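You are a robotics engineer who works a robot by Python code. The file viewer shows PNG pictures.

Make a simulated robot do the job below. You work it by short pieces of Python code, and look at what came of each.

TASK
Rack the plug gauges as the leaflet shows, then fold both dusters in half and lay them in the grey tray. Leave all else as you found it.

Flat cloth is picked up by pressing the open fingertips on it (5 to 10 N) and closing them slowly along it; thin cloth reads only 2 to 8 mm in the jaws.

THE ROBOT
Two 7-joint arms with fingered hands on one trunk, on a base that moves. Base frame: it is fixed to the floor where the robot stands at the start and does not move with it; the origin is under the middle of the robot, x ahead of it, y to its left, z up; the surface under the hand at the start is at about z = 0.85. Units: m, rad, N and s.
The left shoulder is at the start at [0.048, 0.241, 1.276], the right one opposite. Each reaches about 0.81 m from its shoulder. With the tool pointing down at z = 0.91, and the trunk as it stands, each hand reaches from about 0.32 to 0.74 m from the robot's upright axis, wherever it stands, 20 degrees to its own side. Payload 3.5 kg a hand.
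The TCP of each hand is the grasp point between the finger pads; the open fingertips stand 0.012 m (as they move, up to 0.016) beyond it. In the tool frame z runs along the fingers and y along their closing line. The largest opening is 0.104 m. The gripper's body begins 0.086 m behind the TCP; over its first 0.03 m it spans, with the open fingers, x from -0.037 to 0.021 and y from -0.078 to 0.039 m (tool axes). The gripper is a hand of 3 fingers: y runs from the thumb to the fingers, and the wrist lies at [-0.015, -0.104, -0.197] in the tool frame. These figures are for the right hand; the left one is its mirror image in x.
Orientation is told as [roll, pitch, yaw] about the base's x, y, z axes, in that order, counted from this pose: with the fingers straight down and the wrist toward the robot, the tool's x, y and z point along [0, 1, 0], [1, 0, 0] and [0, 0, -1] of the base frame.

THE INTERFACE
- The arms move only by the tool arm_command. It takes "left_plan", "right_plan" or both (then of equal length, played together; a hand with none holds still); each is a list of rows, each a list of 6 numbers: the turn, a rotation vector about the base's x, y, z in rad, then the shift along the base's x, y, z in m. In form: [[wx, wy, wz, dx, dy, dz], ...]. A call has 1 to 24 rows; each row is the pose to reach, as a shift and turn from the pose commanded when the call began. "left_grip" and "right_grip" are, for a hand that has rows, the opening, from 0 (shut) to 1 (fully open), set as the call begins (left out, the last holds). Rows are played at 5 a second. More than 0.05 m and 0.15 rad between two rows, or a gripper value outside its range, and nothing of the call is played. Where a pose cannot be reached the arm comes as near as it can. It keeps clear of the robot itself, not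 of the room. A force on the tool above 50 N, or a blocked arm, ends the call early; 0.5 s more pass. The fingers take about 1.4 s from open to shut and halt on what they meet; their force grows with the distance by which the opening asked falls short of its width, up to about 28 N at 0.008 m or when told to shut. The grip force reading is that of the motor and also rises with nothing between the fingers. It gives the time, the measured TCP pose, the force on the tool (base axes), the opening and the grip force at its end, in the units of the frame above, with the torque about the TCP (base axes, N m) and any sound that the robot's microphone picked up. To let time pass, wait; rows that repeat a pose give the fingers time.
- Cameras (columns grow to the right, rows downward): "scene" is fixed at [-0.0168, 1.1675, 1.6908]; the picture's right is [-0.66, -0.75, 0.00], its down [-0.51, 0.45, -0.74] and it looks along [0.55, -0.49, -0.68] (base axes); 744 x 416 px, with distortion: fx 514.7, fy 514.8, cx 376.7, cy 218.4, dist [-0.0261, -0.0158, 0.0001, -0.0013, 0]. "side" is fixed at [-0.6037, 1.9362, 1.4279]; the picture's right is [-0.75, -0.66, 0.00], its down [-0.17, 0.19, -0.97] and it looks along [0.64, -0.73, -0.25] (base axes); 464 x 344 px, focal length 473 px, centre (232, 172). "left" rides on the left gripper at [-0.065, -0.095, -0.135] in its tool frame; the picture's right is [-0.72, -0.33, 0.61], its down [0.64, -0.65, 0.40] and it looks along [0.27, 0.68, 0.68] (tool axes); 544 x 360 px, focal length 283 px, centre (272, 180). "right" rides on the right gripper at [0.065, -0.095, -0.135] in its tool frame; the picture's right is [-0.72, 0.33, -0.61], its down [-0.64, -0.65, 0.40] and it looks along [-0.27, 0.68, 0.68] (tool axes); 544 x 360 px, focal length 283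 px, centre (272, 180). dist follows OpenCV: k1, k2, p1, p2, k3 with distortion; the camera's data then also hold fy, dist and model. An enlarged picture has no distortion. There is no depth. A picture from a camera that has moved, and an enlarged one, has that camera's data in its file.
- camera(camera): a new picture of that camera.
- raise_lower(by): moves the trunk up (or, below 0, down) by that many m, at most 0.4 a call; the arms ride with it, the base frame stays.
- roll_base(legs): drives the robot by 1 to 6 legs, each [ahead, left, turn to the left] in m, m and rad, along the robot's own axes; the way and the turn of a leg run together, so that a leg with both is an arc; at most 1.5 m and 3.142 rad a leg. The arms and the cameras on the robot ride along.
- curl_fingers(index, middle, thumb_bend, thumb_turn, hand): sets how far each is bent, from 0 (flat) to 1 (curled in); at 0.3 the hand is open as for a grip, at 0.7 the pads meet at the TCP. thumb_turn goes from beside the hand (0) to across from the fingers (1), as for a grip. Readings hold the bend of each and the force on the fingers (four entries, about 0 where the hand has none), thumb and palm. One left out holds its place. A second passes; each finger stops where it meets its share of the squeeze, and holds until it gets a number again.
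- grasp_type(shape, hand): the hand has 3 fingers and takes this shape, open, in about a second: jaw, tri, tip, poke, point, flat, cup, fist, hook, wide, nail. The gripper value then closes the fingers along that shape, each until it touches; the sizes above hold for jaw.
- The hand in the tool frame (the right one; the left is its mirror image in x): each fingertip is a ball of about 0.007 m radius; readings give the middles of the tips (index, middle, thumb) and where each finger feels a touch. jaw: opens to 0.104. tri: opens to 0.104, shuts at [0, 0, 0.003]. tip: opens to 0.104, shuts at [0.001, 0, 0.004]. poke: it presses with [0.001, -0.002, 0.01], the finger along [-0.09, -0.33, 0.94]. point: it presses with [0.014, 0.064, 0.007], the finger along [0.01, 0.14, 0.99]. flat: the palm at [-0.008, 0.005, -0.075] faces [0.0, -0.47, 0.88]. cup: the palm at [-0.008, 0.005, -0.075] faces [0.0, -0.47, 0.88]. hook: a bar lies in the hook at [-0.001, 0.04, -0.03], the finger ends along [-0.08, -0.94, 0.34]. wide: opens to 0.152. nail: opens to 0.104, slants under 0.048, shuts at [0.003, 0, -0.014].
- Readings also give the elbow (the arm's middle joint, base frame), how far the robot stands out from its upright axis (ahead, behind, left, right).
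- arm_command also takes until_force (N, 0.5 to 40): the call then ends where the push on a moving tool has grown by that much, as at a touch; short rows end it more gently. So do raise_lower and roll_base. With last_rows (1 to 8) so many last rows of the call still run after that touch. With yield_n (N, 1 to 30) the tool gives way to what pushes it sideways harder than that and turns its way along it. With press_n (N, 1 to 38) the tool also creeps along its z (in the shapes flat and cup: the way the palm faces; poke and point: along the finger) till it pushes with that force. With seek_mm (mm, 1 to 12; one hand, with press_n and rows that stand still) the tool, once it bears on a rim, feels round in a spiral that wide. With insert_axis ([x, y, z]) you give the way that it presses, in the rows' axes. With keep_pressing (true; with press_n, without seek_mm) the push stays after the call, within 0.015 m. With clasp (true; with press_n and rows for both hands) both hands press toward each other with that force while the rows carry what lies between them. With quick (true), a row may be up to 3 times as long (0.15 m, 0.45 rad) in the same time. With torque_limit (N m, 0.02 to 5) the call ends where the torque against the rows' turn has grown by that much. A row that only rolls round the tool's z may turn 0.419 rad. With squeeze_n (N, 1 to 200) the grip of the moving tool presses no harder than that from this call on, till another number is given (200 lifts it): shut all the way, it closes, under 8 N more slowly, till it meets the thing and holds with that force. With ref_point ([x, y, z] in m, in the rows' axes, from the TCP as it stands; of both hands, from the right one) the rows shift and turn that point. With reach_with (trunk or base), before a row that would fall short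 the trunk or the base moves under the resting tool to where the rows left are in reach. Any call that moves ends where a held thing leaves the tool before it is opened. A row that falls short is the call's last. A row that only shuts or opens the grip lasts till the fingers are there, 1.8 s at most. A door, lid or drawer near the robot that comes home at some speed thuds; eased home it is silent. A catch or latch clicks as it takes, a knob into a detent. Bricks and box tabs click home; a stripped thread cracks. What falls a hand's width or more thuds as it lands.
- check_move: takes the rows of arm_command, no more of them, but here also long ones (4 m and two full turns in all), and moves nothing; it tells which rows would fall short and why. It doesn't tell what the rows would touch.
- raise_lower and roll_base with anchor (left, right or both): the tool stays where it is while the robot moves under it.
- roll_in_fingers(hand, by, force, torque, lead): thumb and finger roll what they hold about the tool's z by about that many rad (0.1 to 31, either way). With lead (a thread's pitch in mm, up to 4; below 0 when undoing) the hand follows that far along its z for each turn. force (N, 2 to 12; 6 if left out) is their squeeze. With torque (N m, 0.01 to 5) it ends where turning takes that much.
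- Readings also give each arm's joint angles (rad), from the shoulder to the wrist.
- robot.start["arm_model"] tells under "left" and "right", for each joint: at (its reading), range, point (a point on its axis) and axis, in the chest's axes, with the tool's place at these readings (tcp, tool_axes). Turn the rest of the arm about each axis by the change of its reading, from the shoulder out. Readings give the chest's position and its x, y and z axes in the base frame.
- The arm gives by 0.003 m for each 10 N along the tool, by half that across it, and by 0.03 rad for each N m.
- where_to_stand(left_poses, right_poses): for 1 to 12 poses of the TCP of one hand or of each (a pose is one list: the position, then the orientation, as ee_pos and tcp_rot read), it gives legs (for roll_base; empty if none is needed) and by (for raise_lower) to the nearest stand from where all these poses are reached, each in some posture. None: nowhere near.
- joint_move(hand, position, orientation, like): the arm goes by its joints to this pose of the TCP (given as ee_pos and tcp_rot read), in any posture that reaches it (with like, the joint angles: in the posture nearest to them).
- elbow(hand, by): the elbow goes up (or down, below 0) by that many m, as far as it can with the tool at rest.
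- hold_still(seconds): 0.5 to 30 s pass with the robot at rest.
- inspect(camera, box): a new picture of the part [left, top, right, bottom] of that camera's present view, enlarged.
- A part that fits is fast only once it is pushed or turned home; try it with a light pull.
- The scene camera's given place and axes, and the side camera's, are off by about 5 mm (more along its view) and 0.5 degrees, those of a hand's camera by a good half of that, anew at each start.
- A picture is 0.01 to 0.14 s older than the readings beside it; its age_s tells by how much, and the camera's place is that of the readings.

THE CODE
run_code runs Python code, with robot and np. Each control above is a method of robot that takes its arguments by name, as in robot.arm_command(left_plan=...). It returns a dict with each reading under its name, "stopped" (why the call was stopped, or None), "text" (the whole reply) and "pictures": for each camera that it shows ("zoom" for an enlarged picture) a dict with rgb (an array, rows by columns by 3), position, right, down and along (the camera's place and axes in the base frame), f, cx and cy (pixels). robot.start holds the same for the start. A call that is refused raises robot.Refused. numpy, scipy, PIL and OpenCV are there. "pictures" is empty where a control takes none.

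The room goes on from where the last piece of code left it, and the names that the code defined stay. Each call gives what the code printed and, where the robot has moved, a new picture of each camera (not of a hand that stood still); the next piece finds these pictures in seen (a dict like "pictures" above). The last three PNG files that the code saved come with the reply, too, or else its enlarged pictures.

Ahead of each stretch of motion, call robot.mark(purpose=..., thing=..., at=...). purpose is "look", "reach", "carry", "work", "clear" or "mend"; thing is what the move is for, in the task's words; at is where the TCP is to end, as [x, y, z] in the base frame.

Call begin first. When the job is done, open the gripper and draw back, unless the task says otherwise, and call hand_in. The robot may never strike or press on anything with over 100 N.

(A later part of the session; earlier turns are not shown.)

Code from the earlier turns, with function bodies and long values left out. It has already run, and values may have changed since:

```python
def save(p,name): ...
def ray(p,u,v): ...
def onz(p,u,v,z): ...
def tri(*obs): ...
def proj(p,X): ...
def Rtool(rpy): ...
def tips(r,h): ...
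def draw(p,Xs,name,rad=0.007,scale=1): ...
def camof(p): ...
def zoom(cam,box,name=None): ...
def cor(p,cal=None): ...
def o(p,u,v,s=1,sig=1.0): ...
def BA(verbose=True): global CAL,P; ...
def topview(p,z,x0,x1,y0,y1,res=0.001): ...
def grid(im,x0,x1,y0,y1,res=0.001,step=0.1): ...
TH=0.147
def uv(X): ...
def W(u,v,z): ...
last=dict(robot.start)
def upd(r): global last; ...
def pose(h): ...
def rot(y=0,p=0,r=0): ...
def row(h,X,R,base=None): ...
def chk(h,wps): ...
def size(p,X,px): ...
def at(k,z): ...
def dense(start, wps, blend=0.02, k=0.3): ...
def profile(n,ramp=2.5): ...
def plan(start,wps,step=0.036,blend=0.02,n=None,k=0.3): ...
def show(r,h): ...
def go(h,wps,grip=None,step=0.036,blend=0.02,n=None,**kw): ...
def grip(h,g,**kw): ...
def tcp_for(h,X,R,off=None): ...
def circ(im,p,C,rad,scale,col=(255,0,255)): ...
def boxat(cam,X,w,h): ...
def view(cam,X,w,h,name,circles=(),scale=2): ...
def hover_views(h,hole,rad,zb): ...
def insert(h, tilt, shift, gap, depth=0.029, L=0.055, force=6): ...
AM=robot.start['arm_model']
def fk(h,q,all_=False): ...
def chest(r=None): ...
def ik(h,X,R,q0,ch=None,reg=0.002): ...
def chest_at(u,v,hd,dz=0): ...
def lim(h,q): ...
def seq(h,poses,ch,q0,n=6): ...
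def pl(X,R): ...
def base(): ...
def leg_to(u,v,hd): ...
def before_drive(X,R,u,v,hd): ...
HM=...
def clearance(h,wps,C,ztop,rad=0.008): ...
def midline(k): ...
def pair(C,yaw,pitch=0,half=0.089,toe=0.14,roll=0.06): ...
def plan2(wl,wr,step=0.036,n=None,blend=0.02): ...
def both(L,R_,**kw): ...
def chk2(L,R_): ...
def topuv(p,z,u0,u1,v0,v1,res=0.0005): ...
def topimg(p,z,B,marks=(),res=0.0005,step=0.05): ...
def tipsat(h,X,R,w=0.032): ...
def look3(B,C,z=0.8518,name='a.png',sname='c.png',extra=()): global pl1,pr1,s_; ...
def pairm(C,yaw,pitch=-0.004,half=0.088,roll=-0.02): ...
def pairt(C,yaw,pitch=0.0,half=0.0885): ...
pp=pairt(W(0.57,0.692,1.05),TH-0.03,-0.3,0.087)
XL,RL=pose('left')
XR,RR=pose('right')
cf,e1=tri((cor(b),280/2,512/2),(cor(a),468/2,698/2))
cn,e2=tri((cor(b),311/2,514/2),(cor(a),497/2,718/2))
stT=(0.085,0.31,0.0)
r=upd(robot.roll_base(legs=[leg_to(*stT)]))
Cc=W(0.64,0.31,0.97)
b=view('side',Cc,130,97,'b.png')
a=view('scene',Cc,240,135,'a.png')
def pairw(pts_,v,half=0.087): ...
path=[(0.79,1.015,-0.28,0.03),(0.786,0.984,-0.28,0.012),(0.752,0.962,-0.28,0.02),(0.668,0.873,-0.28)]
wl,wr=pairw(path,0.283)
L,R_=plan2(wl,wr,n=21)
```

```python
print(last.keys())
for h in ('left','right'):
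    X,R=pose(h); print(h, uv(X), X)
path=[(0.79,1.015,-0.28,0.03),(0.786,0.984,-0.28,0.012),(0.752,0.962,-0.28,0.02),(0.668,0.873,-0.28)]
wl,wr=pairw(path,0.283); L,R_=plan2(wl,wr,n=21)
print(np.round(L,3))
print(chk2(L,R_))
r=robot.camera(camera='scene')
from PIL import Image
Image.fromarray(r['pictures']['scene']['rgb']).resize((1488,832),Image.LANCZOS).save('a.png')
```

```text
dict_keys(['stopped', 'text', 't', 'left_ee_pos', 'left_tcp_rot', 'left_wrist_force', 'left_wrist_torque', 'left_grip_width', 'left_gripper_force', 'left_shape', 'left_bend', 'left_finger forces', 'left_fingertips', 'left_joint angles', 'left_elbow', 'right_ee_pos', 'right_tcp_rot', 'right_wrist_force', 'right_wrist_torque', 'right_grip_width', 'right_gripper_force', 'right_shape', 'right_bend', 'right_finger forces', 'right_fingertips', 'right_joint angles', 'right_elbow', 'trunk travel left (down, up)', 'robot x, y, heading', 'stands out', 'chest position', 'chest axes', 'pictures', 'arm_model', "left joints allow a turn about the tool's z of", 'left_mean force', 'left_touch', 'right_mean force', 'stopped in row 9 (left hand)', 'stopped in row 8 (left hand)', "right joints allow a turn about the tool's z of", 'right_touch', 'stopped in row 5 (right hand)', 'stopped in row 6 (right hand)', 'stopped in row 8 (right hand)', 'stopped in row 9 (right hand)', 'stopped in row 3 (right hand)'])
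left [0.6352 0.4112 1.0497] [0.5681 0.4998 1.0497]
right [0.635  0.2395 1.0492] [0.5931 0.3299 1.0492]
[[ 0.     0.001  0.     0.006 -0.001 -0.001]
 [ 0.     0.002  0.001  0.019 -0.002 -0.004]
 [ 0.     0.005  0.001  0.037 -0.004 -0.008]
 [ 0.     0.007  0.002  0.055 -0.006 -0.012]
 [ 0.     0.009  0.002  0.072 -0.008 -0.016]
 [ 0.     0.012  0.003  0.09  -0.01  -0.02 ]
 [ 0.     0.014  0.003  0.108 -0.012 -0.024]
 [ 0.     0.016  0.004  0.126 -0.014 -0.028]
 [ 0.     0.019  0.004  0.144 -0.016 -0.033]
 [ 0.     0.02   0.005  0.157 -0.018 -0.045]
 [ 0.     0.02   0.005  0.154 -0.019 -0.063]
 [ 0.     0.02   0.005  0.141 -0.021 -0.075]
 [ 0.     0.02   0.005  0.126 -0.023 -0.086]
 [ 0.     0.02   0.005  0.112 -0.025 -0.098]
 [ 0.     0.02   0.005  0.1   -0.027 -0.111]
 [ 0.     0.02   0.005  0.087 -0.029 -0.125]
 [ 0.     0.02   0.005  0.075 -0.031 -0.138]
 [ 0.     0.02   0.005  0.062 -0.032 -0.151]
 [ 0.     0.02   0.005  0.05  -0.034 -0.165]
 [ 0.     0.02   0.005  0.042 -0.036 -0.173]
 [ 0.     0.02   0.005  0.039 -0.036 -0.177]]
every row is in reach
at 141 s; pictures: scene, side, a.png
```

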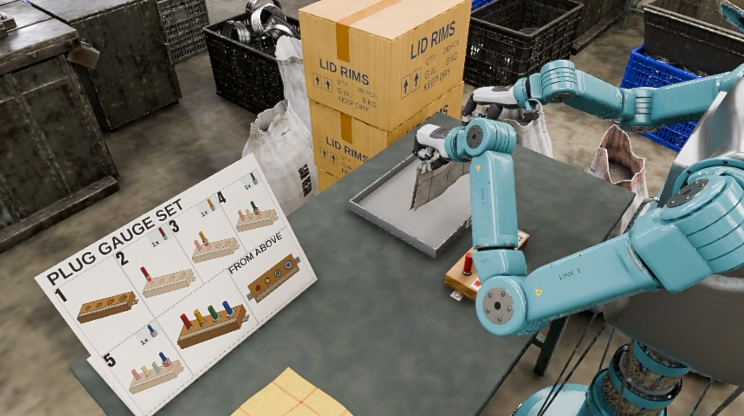

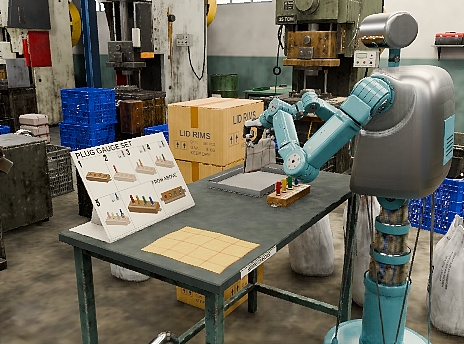

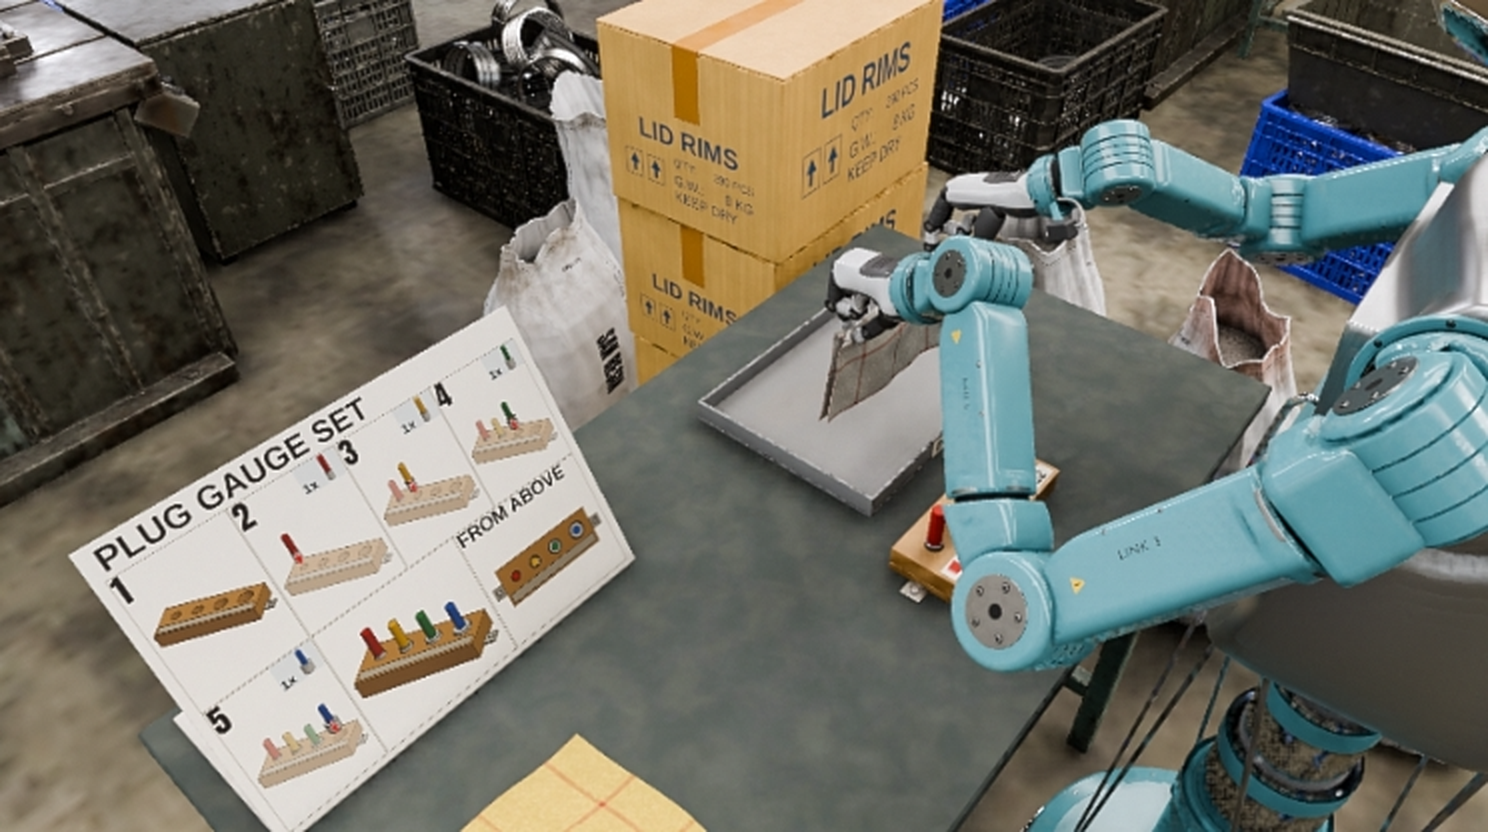

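```python
print(uv(np.array(last['left_elbow'])),uv(np.array(last['right_elbow'])))
print(last['left_joint angles'],last['right_joint angles'])
```

```text
[0.3145 0.6238 1.0481] [ 0.3491 -0.0316  1.0941]
[0.665, 0.3, -0.564, 1.972, 0.173, -1.422, 0.667] [0.88, 0.396, -0.883, 1.923, 0.229, -1.407, 0.97]
at 141 s; pictures: none, as the robot has not moved
```

```python
robot.mark(purpose='carry',thing='white duster',at=[float(x) for x in W(0.668,0.283,0.873)])
r=both(L,R_)
print(r['stopped'],uv(np.array(last['left_elbow'])),uv(np.array(last['right_elbow'])))
look3((0.54,0.84,0.08,0.48),W(0.69,0.28,0.87),z=0.858)
```

```text
left t 145.3 stopped None pos [0.6066, 0.4624, 0.874] rot [-0.133, -0.282, 0.095] F [-0.3, -1.0, -0.3] T [0.02, -0.03, 0.01] w 0.0076 gf 9.6 ff [0.1, 0.1, 0.0, 0.0, 0.0, 0.0]
    left joints allow a turn about the tool's z of: [0.698, -1.222] | right joints allow a turn about the tool's z of: [2.094, -0.698]
right t 145.3 stopped None pos [0.6329, 0.2909, 0.8748] rot [0.139, -0.287, 0.197] F [-0.5, 1.9, 0.3] T [0.01, 0.01, 0.05] w 0.0077 gf 9.9 ff [0.0, 0.0, 0.1, 0.1, 0.0, 0.0]
    left joints allow a turn about the tool's z of: [0.698, -1.222] | right joints allow a turn about the tool's z of: [2.094, -0.698]
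None [0.2953 0.5935 1.0301] [ 0.2966 -0.0264  1.046 ]
at 145 s; pictures: scene, right, left, side, c.png
```

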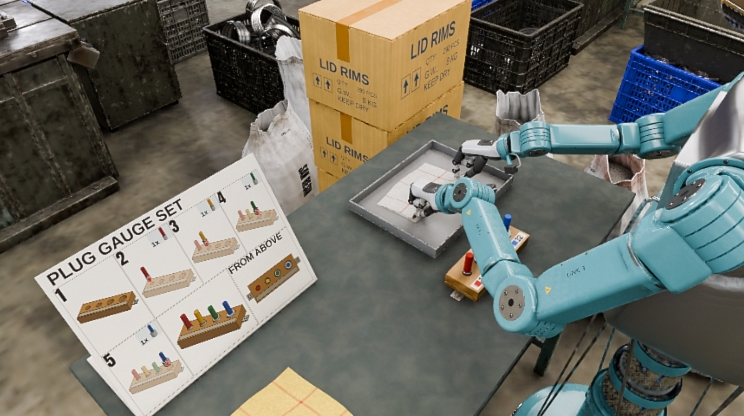

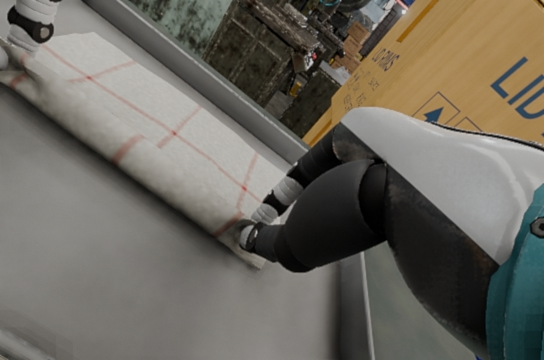

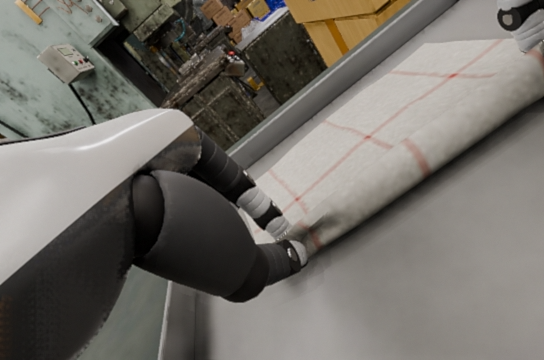

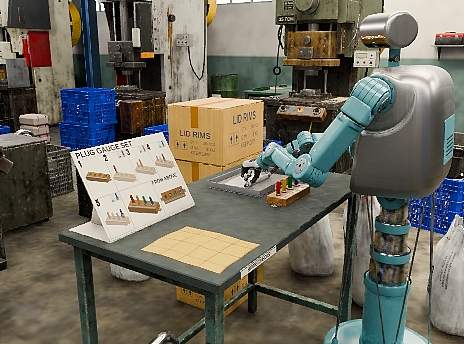

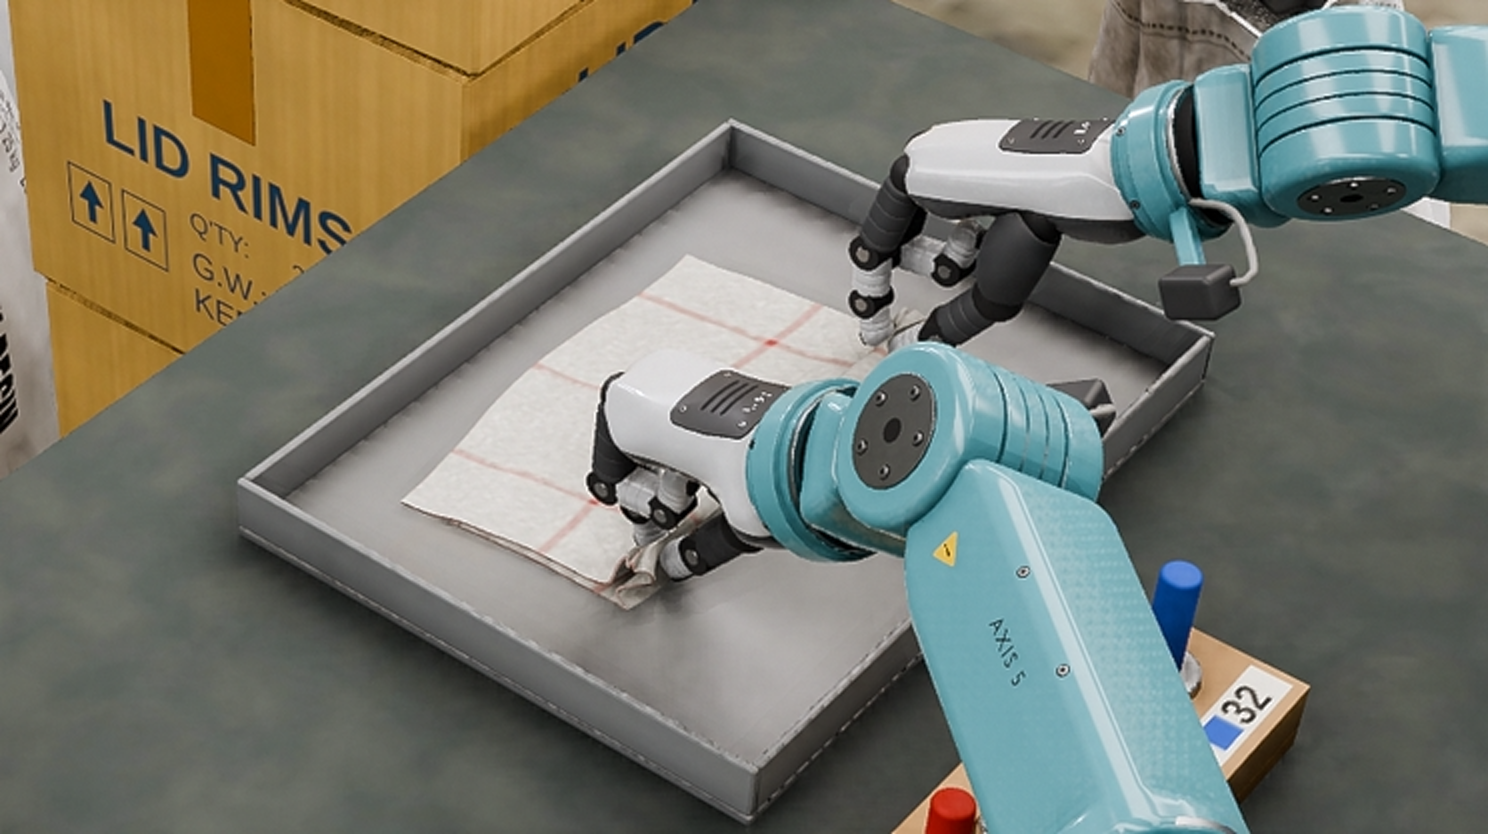

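```python
robot.mark(purpose='clear',thing='white duster',at=[float(x) for x in W(0.648,0.283,0.876)])
wl,wr=pairw([(0.648,0.876,-0.28)],0.283); L,R_=plan2(wl,wr,n=5)
r=both(L,R_,left_grip=0.3,right_grip=0.3)
for h in ('left','right'): print([uv(t).round(4) for t in tips(last,h)])
look3((0.54,0.84,0.08,0.48),W(0.69,0.28,0.87),z=0.858)
```

```text
left t 146.6 stopped None pos [0.5863, 0.462, 0.8751] rot [-0.138, -0.278, 0.095] F [-0.5, -0.1, -0.5] T [-0.03, 0.01, 0.0] w 0.0337 gf 0.0 ff [0.0, 0.1, 0.1, 0.0, 0.0, 0.0]
    left joints allow a turn about the tool's z of: [0.873, -1.047] | right joints allow a turn about the tool's z of: [2.269, -0.698]
right t 146.6 stopped None pos [0.6118, 0.2891, 0.876] rot [0.132, -0.278, 0.2] F [-0.3, -0.7, 0.4] T [0.0, -0.01, 0.0] w 0.0307 gf 0.1 ff [0.0, 0.1, 0.0, 0.0, 0.1, 0.0]
    left joints allow a turn about the tool's z of: [0.873, -1.047] | right joints allow a turn about the tool's z of: [2.269, -0.698]
[array([0.6702, 0.3695, 0.8772]), array([0.6316, 0.3861, 0.9192]), array([0.6251, 0.3716, 0.8657])]
[array([0.6708, 0.1986, 0.8783]), array([0.6314, 0.1804, 0.9198]), array([0.6252, 0.1955, 0.8662])]
at 147 s; pictures: scene, right, left, side, c.png
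```

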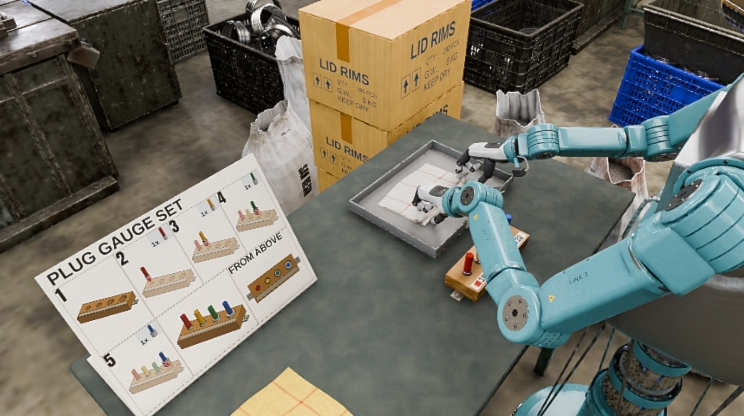

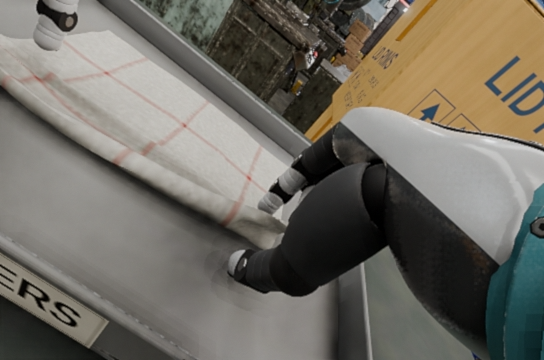

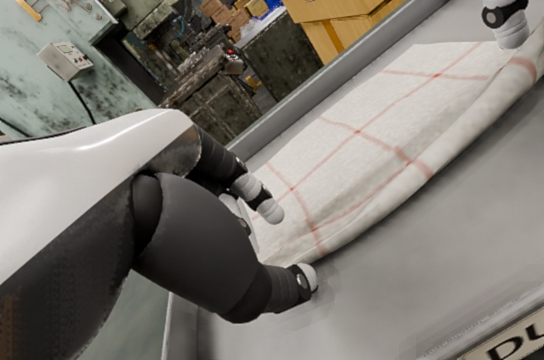

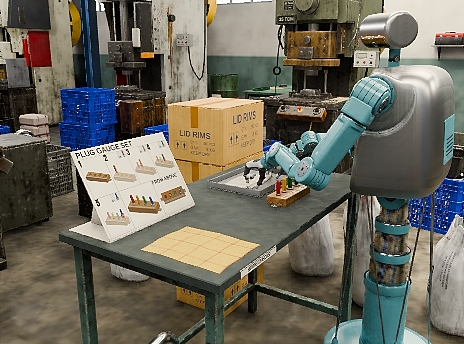

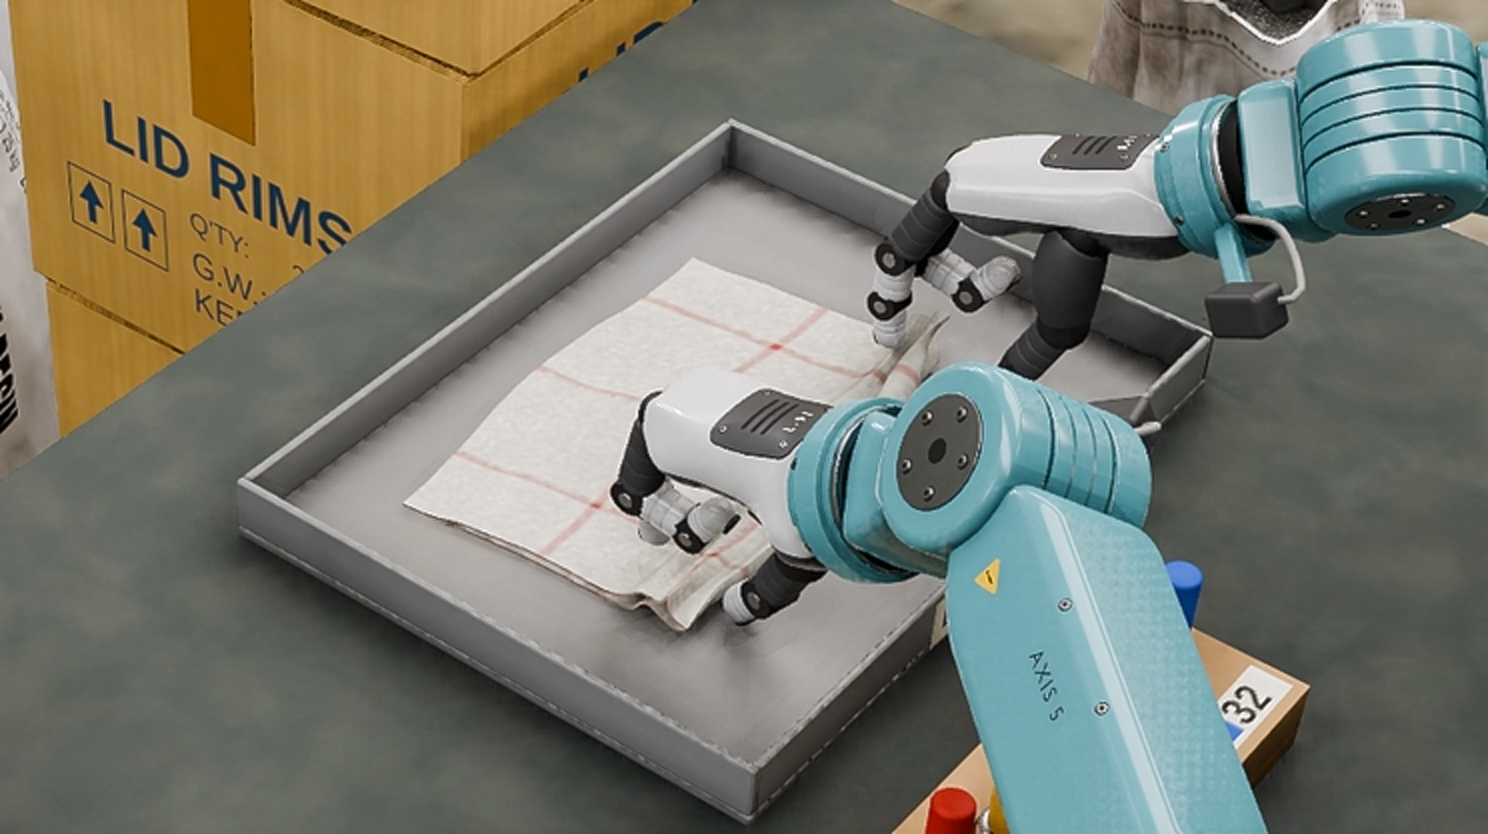

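```python
p=view('right',W(0.66,0.25,0.865),300,200,'a.png')
p=view('left',W(0.66,0.33,0.865),300,200,'b.png')
p=view('scene',W(0.67,0.22,0.865),124,70,'c.png')
```

```text
at 147 s; pictures: a.png, b.png, c.png
```

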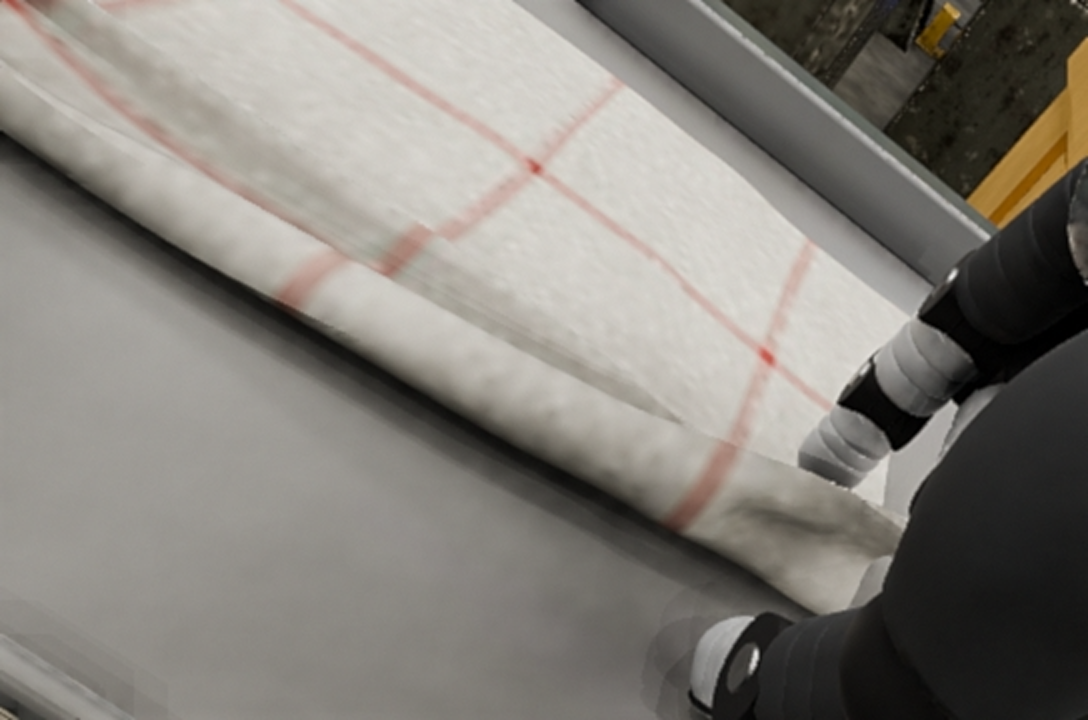

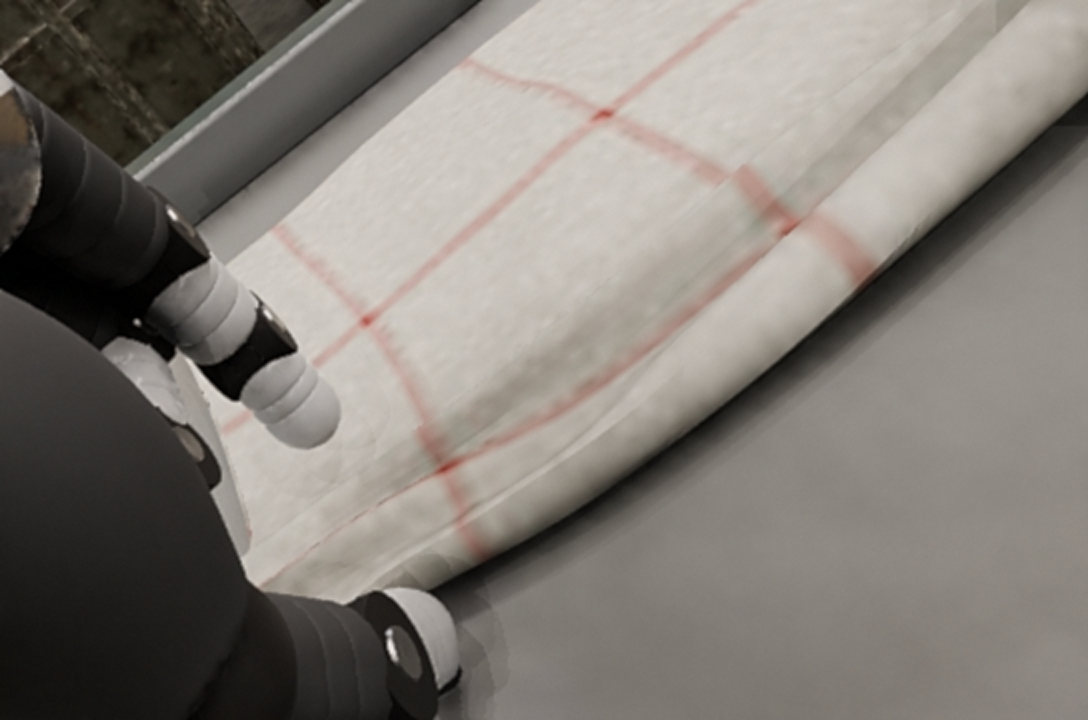

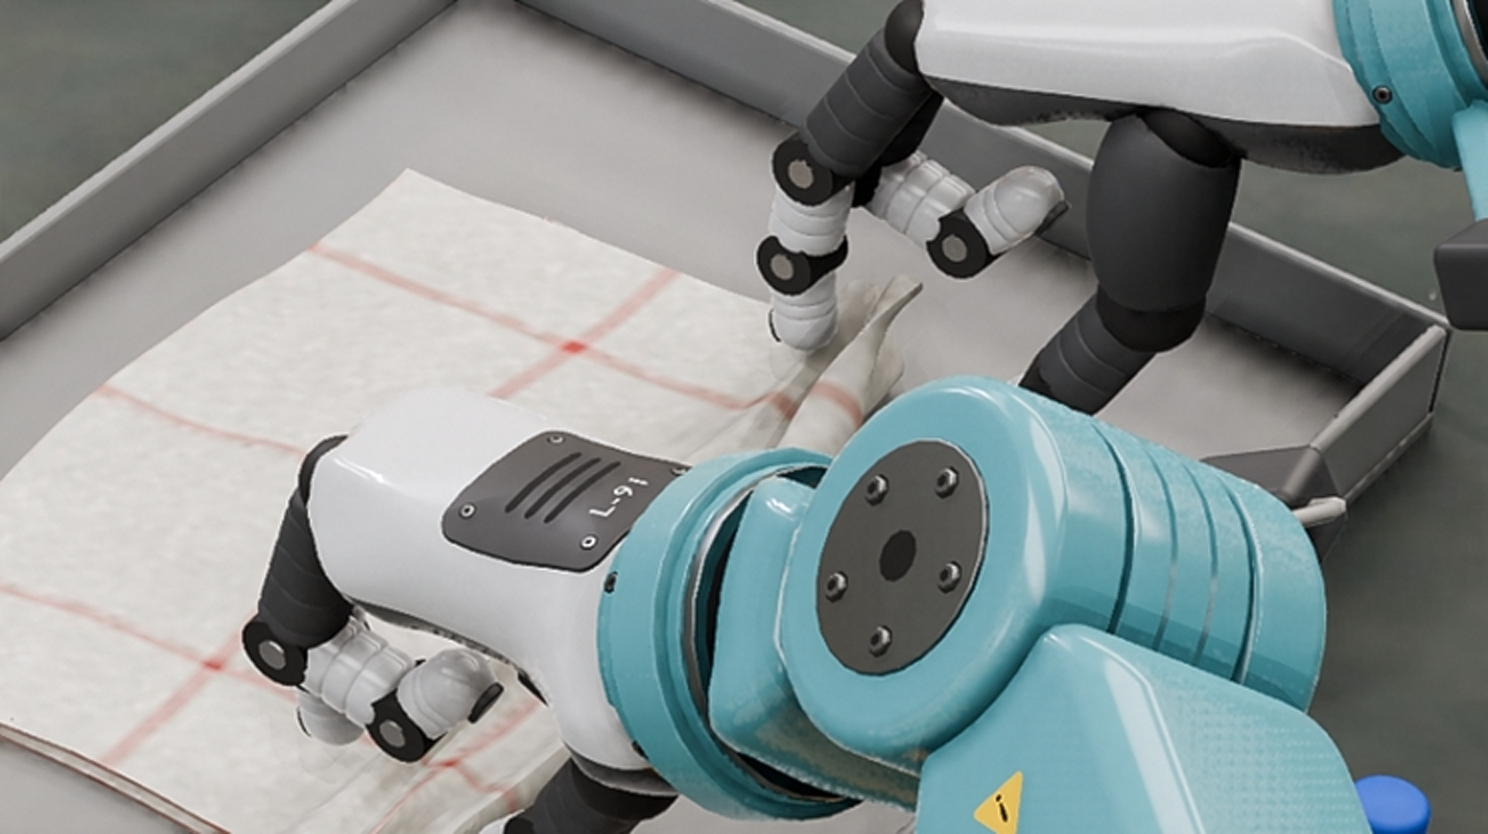

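```python
for pt in (-0.05,-0.12,-0.18):
    zt=0.8715-0.0225*np.sin(-pt)*0+0.0
    path=[(0.643,0.8725,pt,0.005),(0.617,0.8725,pt,0.006),(0.612,0.91,pt)]
    wl,wr=pairw(path,0.283); L,R_=plan2(wl,wr,n=10)
    print(pt,chk2(L,R_))
print(HM)
print(AM['left']['range'])
```

```text
-0.05 every row is in reach
-0.12 every row is in reach
-0.18 every row is in reach
[((0, 0.026, 0.004), (0.003, 0.038, -0.012), 0.009), ((0.003, 0.038, -0.012), (0.006, 0.043, -0.037), 0.01), ((0.006, 0.043, -0.037), (0.01, 0.03, -0.08), 0.011), ((0, -0.027, 0.003), (0, -0.037, -0.017), 0.01), ((0, -0.037, -0.017), (0, -0.045, -0.05), 0.012), ((0, -0.045, -0.05), (0, -0.045, -0.1), 0.021), ((-0.012, 0.035, -0.035), (-0.01, 0.008, -0.03), 0.009), ((-0.01, 0.008, -0.03), (-0.009, -0.004, -0.047), 0.009), ((-0.008, 0.02, -0.09), (-0.012, -0.1, -0.18), 0.035), ((0.065, -0.095, -0.135), (0.065, -0.095, -0.14), 0.028)]
[[-1.15192, 2.96706], [-0.40143, 2.56563], [-2.56563, 2.56563], [0.03491, 2.51327], [-2.86234, 2.86234], [-2.00713, 2.00713], [-3.00197, 3.00197]]
at 147 s; pictures: scene, side
```

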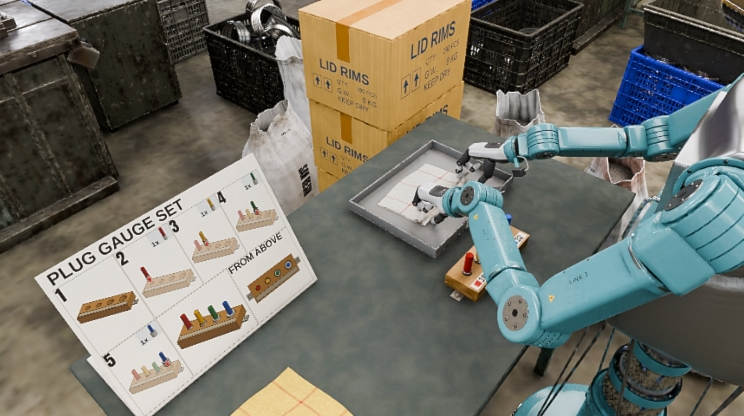

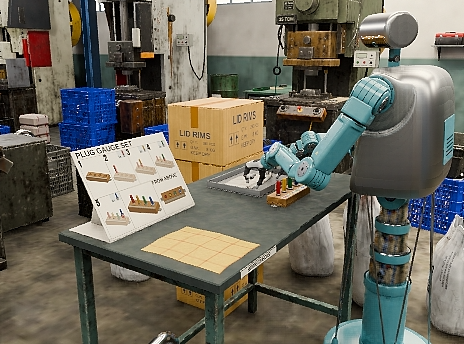

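```python
pt=-0.06
path=[(0.644,0.872,pt,0.005),(0.617,0.872,pt,0.006),(0.612,0.915,pt)]
wl,wr=pairw(path,0.283); L,R_=plan2(wl,wr,n=11)
print(np.round(L,3))
print([ (k,round(min(clearance('left',wl,P[k],0.935),clearance('right',wr,P[k],0.935)),3)) for k in P if len(np.shape(P[k]))==1 and abs(uv(P[k])[0]-0.472)<0.01])
robot.mark(purpose='work',thing='white duster',at=[float(x) for x in W(0.612,0.283,0.915)])
r=both(L,R_)
look3((0.54,0.84,0.08,0.48),W(0.69,0.28,0.87),z=0.858)
p=view('right',W(0.66,0.25,0.865),300,200,'a.png')
p=view('left',W(0.66,0.33,0.865),300,200,'b.png')
```

```text
[[-0.002  0.016  0.    -0.    -0.    -0.   ]
 [-0.007  0.051  0.    -0.001 -0.    -0.001]
 [-0.014  0.099  0.    -0.002 -0.001 -0.001]
 [-0.02   0.148  0.    -0.002 -0.001 -0.002]
 [-0.027  0.196  0.    -0.003 -0.002 -0.003]
 [-0.03   0.216  0.    -0.014 -0.003 -0.003]
 [-0.03   0.216  0.    -0.029 -0.005 -0.002]
 [-0.03   0.216  0.    -0.032 -0.006  0.012]
 [-0.03   0.216  0.    -0.034 -0.006  0.027]
 [-0.03   0.216  0.    -0.035 -0.006  0.036]
 [-0.03   0.216  0.    -0.035 -0.006  0.04 ]]
[('h32', np.float64(0.035)), ('h27', np.float64(0.045)), ('h22', np.float64(0.051)), ('h18', np.float64(0.066)), ('bolt', np.float64(0.096)), ('w22', np.float64(0.256))]
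left t 149.2 stopped None pos [0.5522, 0.4553, 0.9157] rot [-0.148, -0.059, 0.101] F [-0.2, -1.1, 0.7] T [-0.01, 0.02, 0.0] w 0.0337 gf 0.1 ff [0.0, 0.0, 0.0, 0.0, 0.1, 0.0]
    left joints allow a turn about the tool's z of: [2.094, -2.094] | right joints allow a turn about the tool's z of: [2.269, -2.269]
right t 149.2 stopped None pos [0.5759, 0.2824, 0.9138] rot [0.144, -0.057, 0.196] F [-0.7, -0.2, 0.4] T [0.03, -0.02, -0.03] w 0.0307 gf 0.0 ff [0.1, 0.0, 0.0, 0.1, 0.1, 0.0]
    left joints allow a turn about the tool's z of: [2.094, -2.094] | right joints allow a turn about the tool's z of: [2.269, -2.269]
at 149 s; pictures: scene, right, left, side, c.png, a.png, b.png
```

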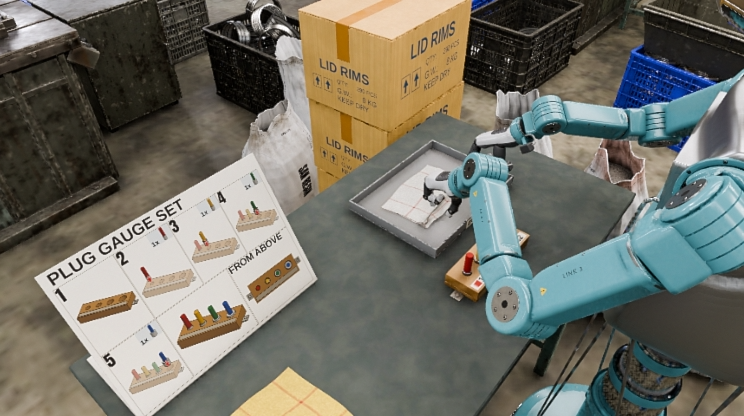

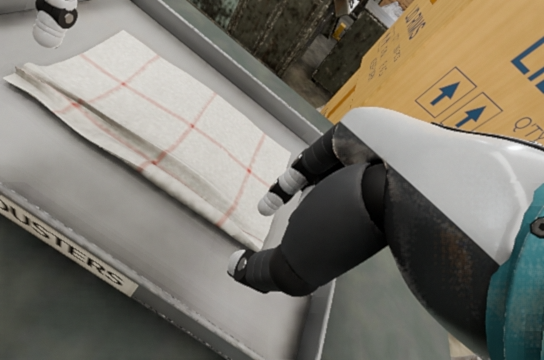

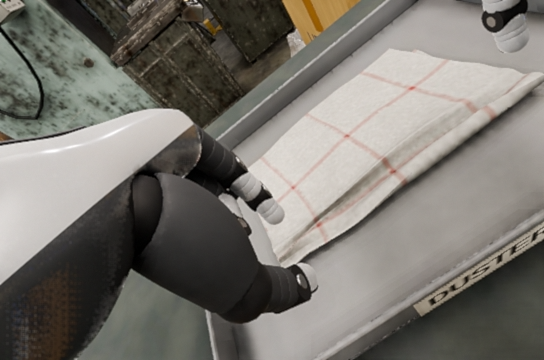

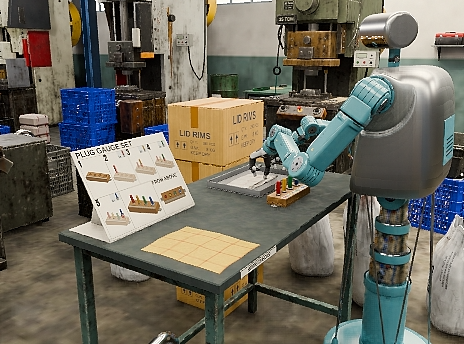

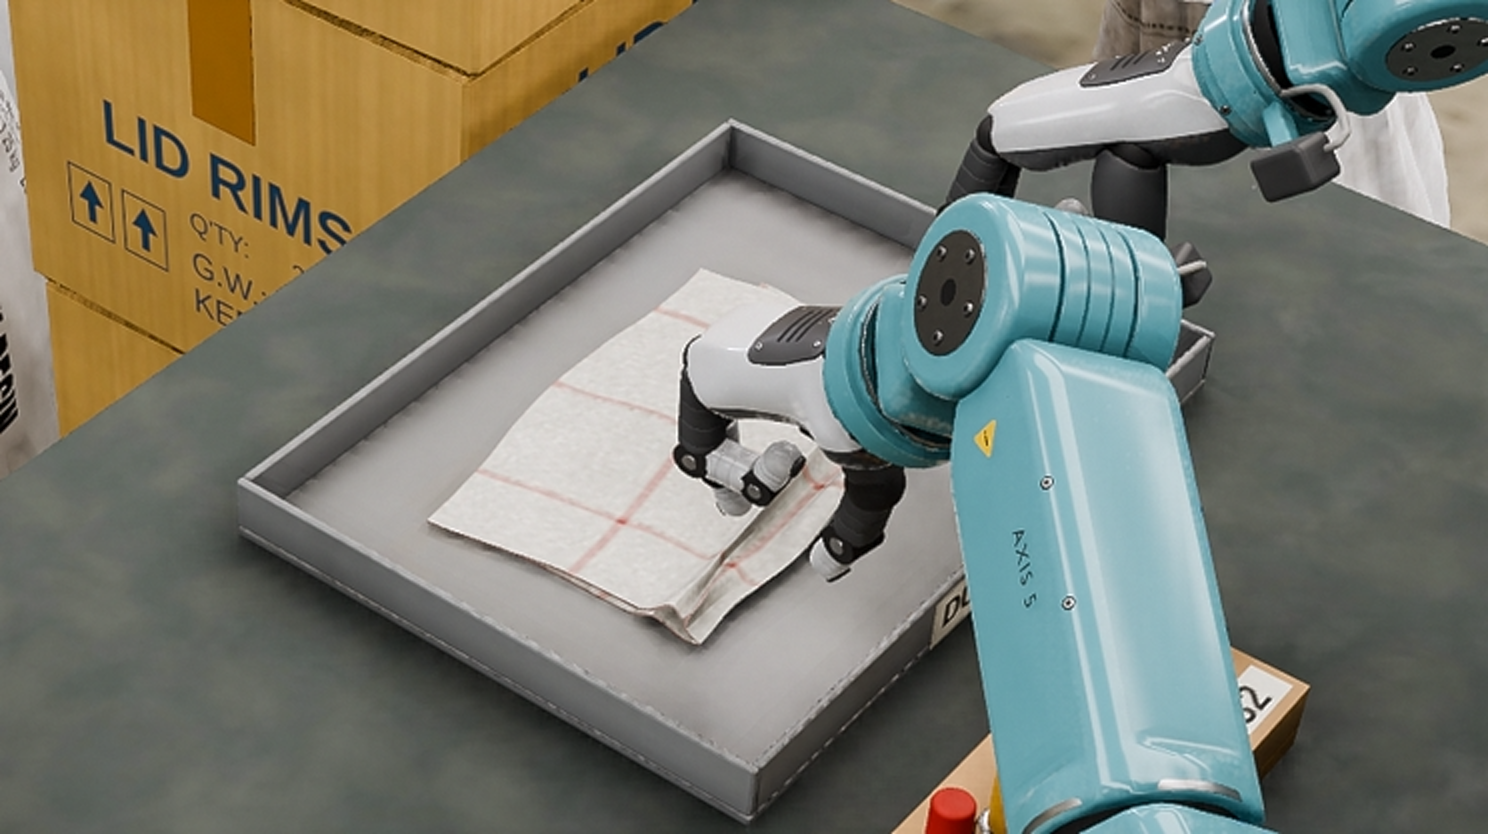

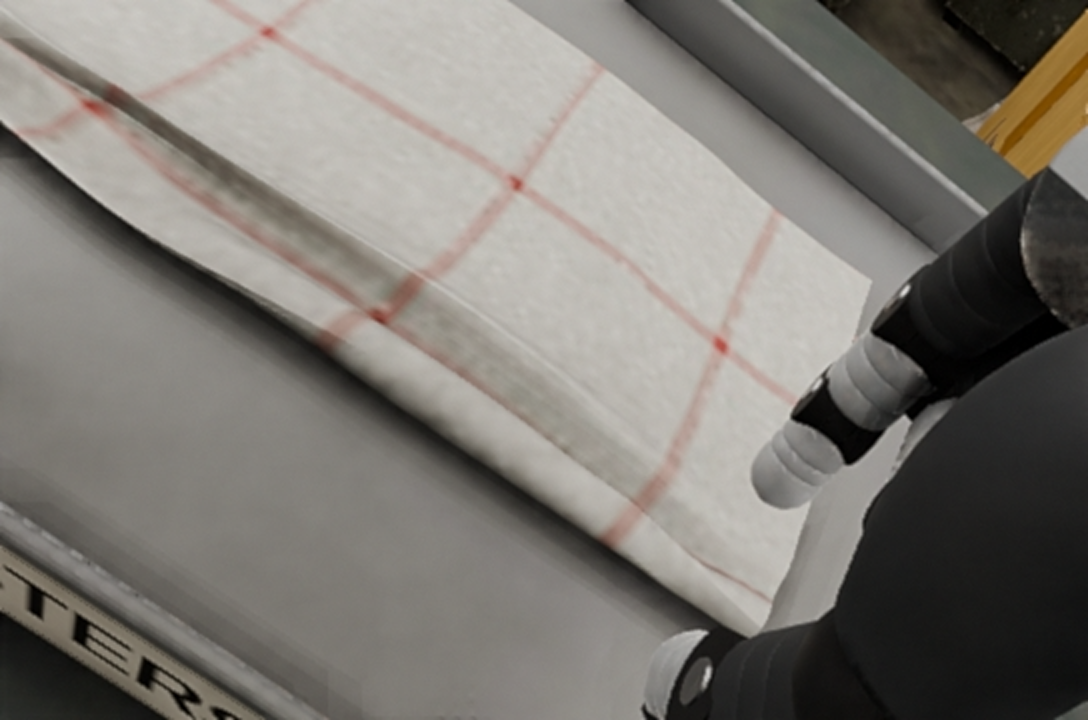

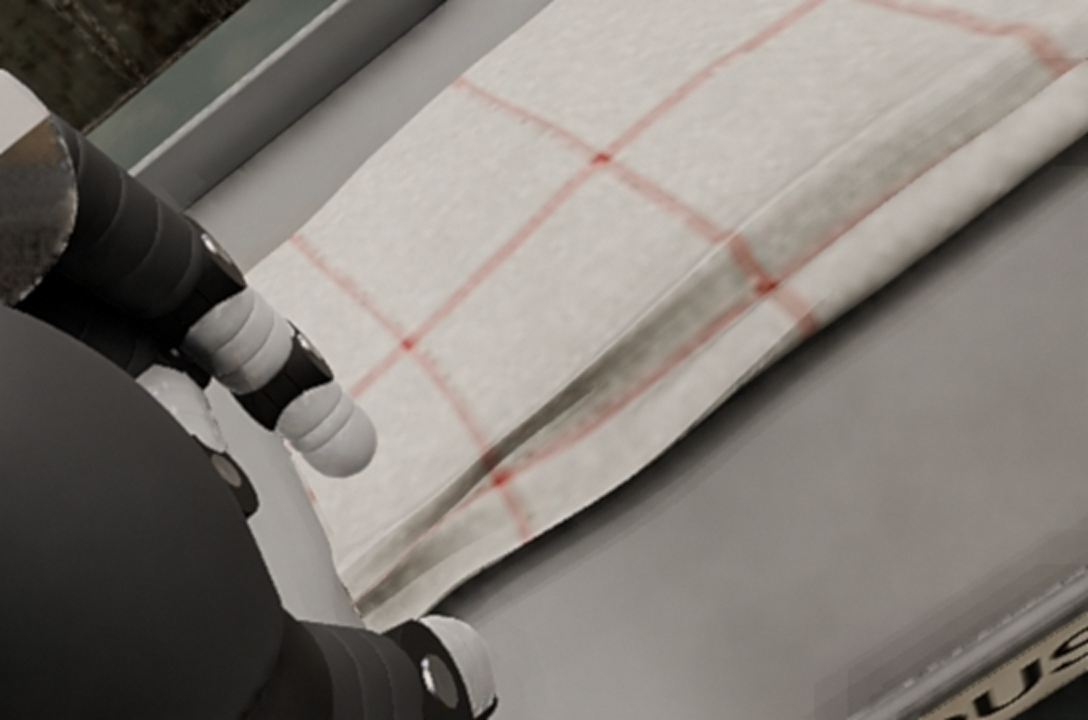

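```python
look3((0.56,0.82,0.14,0.44),W(0.69,0.28,0.87),z=0.859)
im=Image.open('a.png');im.save('d.png')
pa=view('right',W(0.66,0.25,0.865),300,200,'a.png');pb=view('left',W(0.66,0.33,0.865),300,200,'b.png')
for nm,a,b in [('ridge mid',(416,275),(733,236)),('valley mid',(378,316),(766,287)),('fold mid',(325,345),(810,332)),('x mid',(516,183),(601,158)),('ridge left',(112,90),(484,455)),('valley left',(94,106),(500,480)),('fold left',(22,135),(527,540))]:
    try: print(nm,tri([(pa,np.array(a)/2),(pb,np.array(b)/2)]))
    except Exception as e: print(e);break
im.save('d.png')
```

```text
not enough values to unpack (expected 3, got 2)
at 149 s; pictures: a.png, b.png, d.png
```

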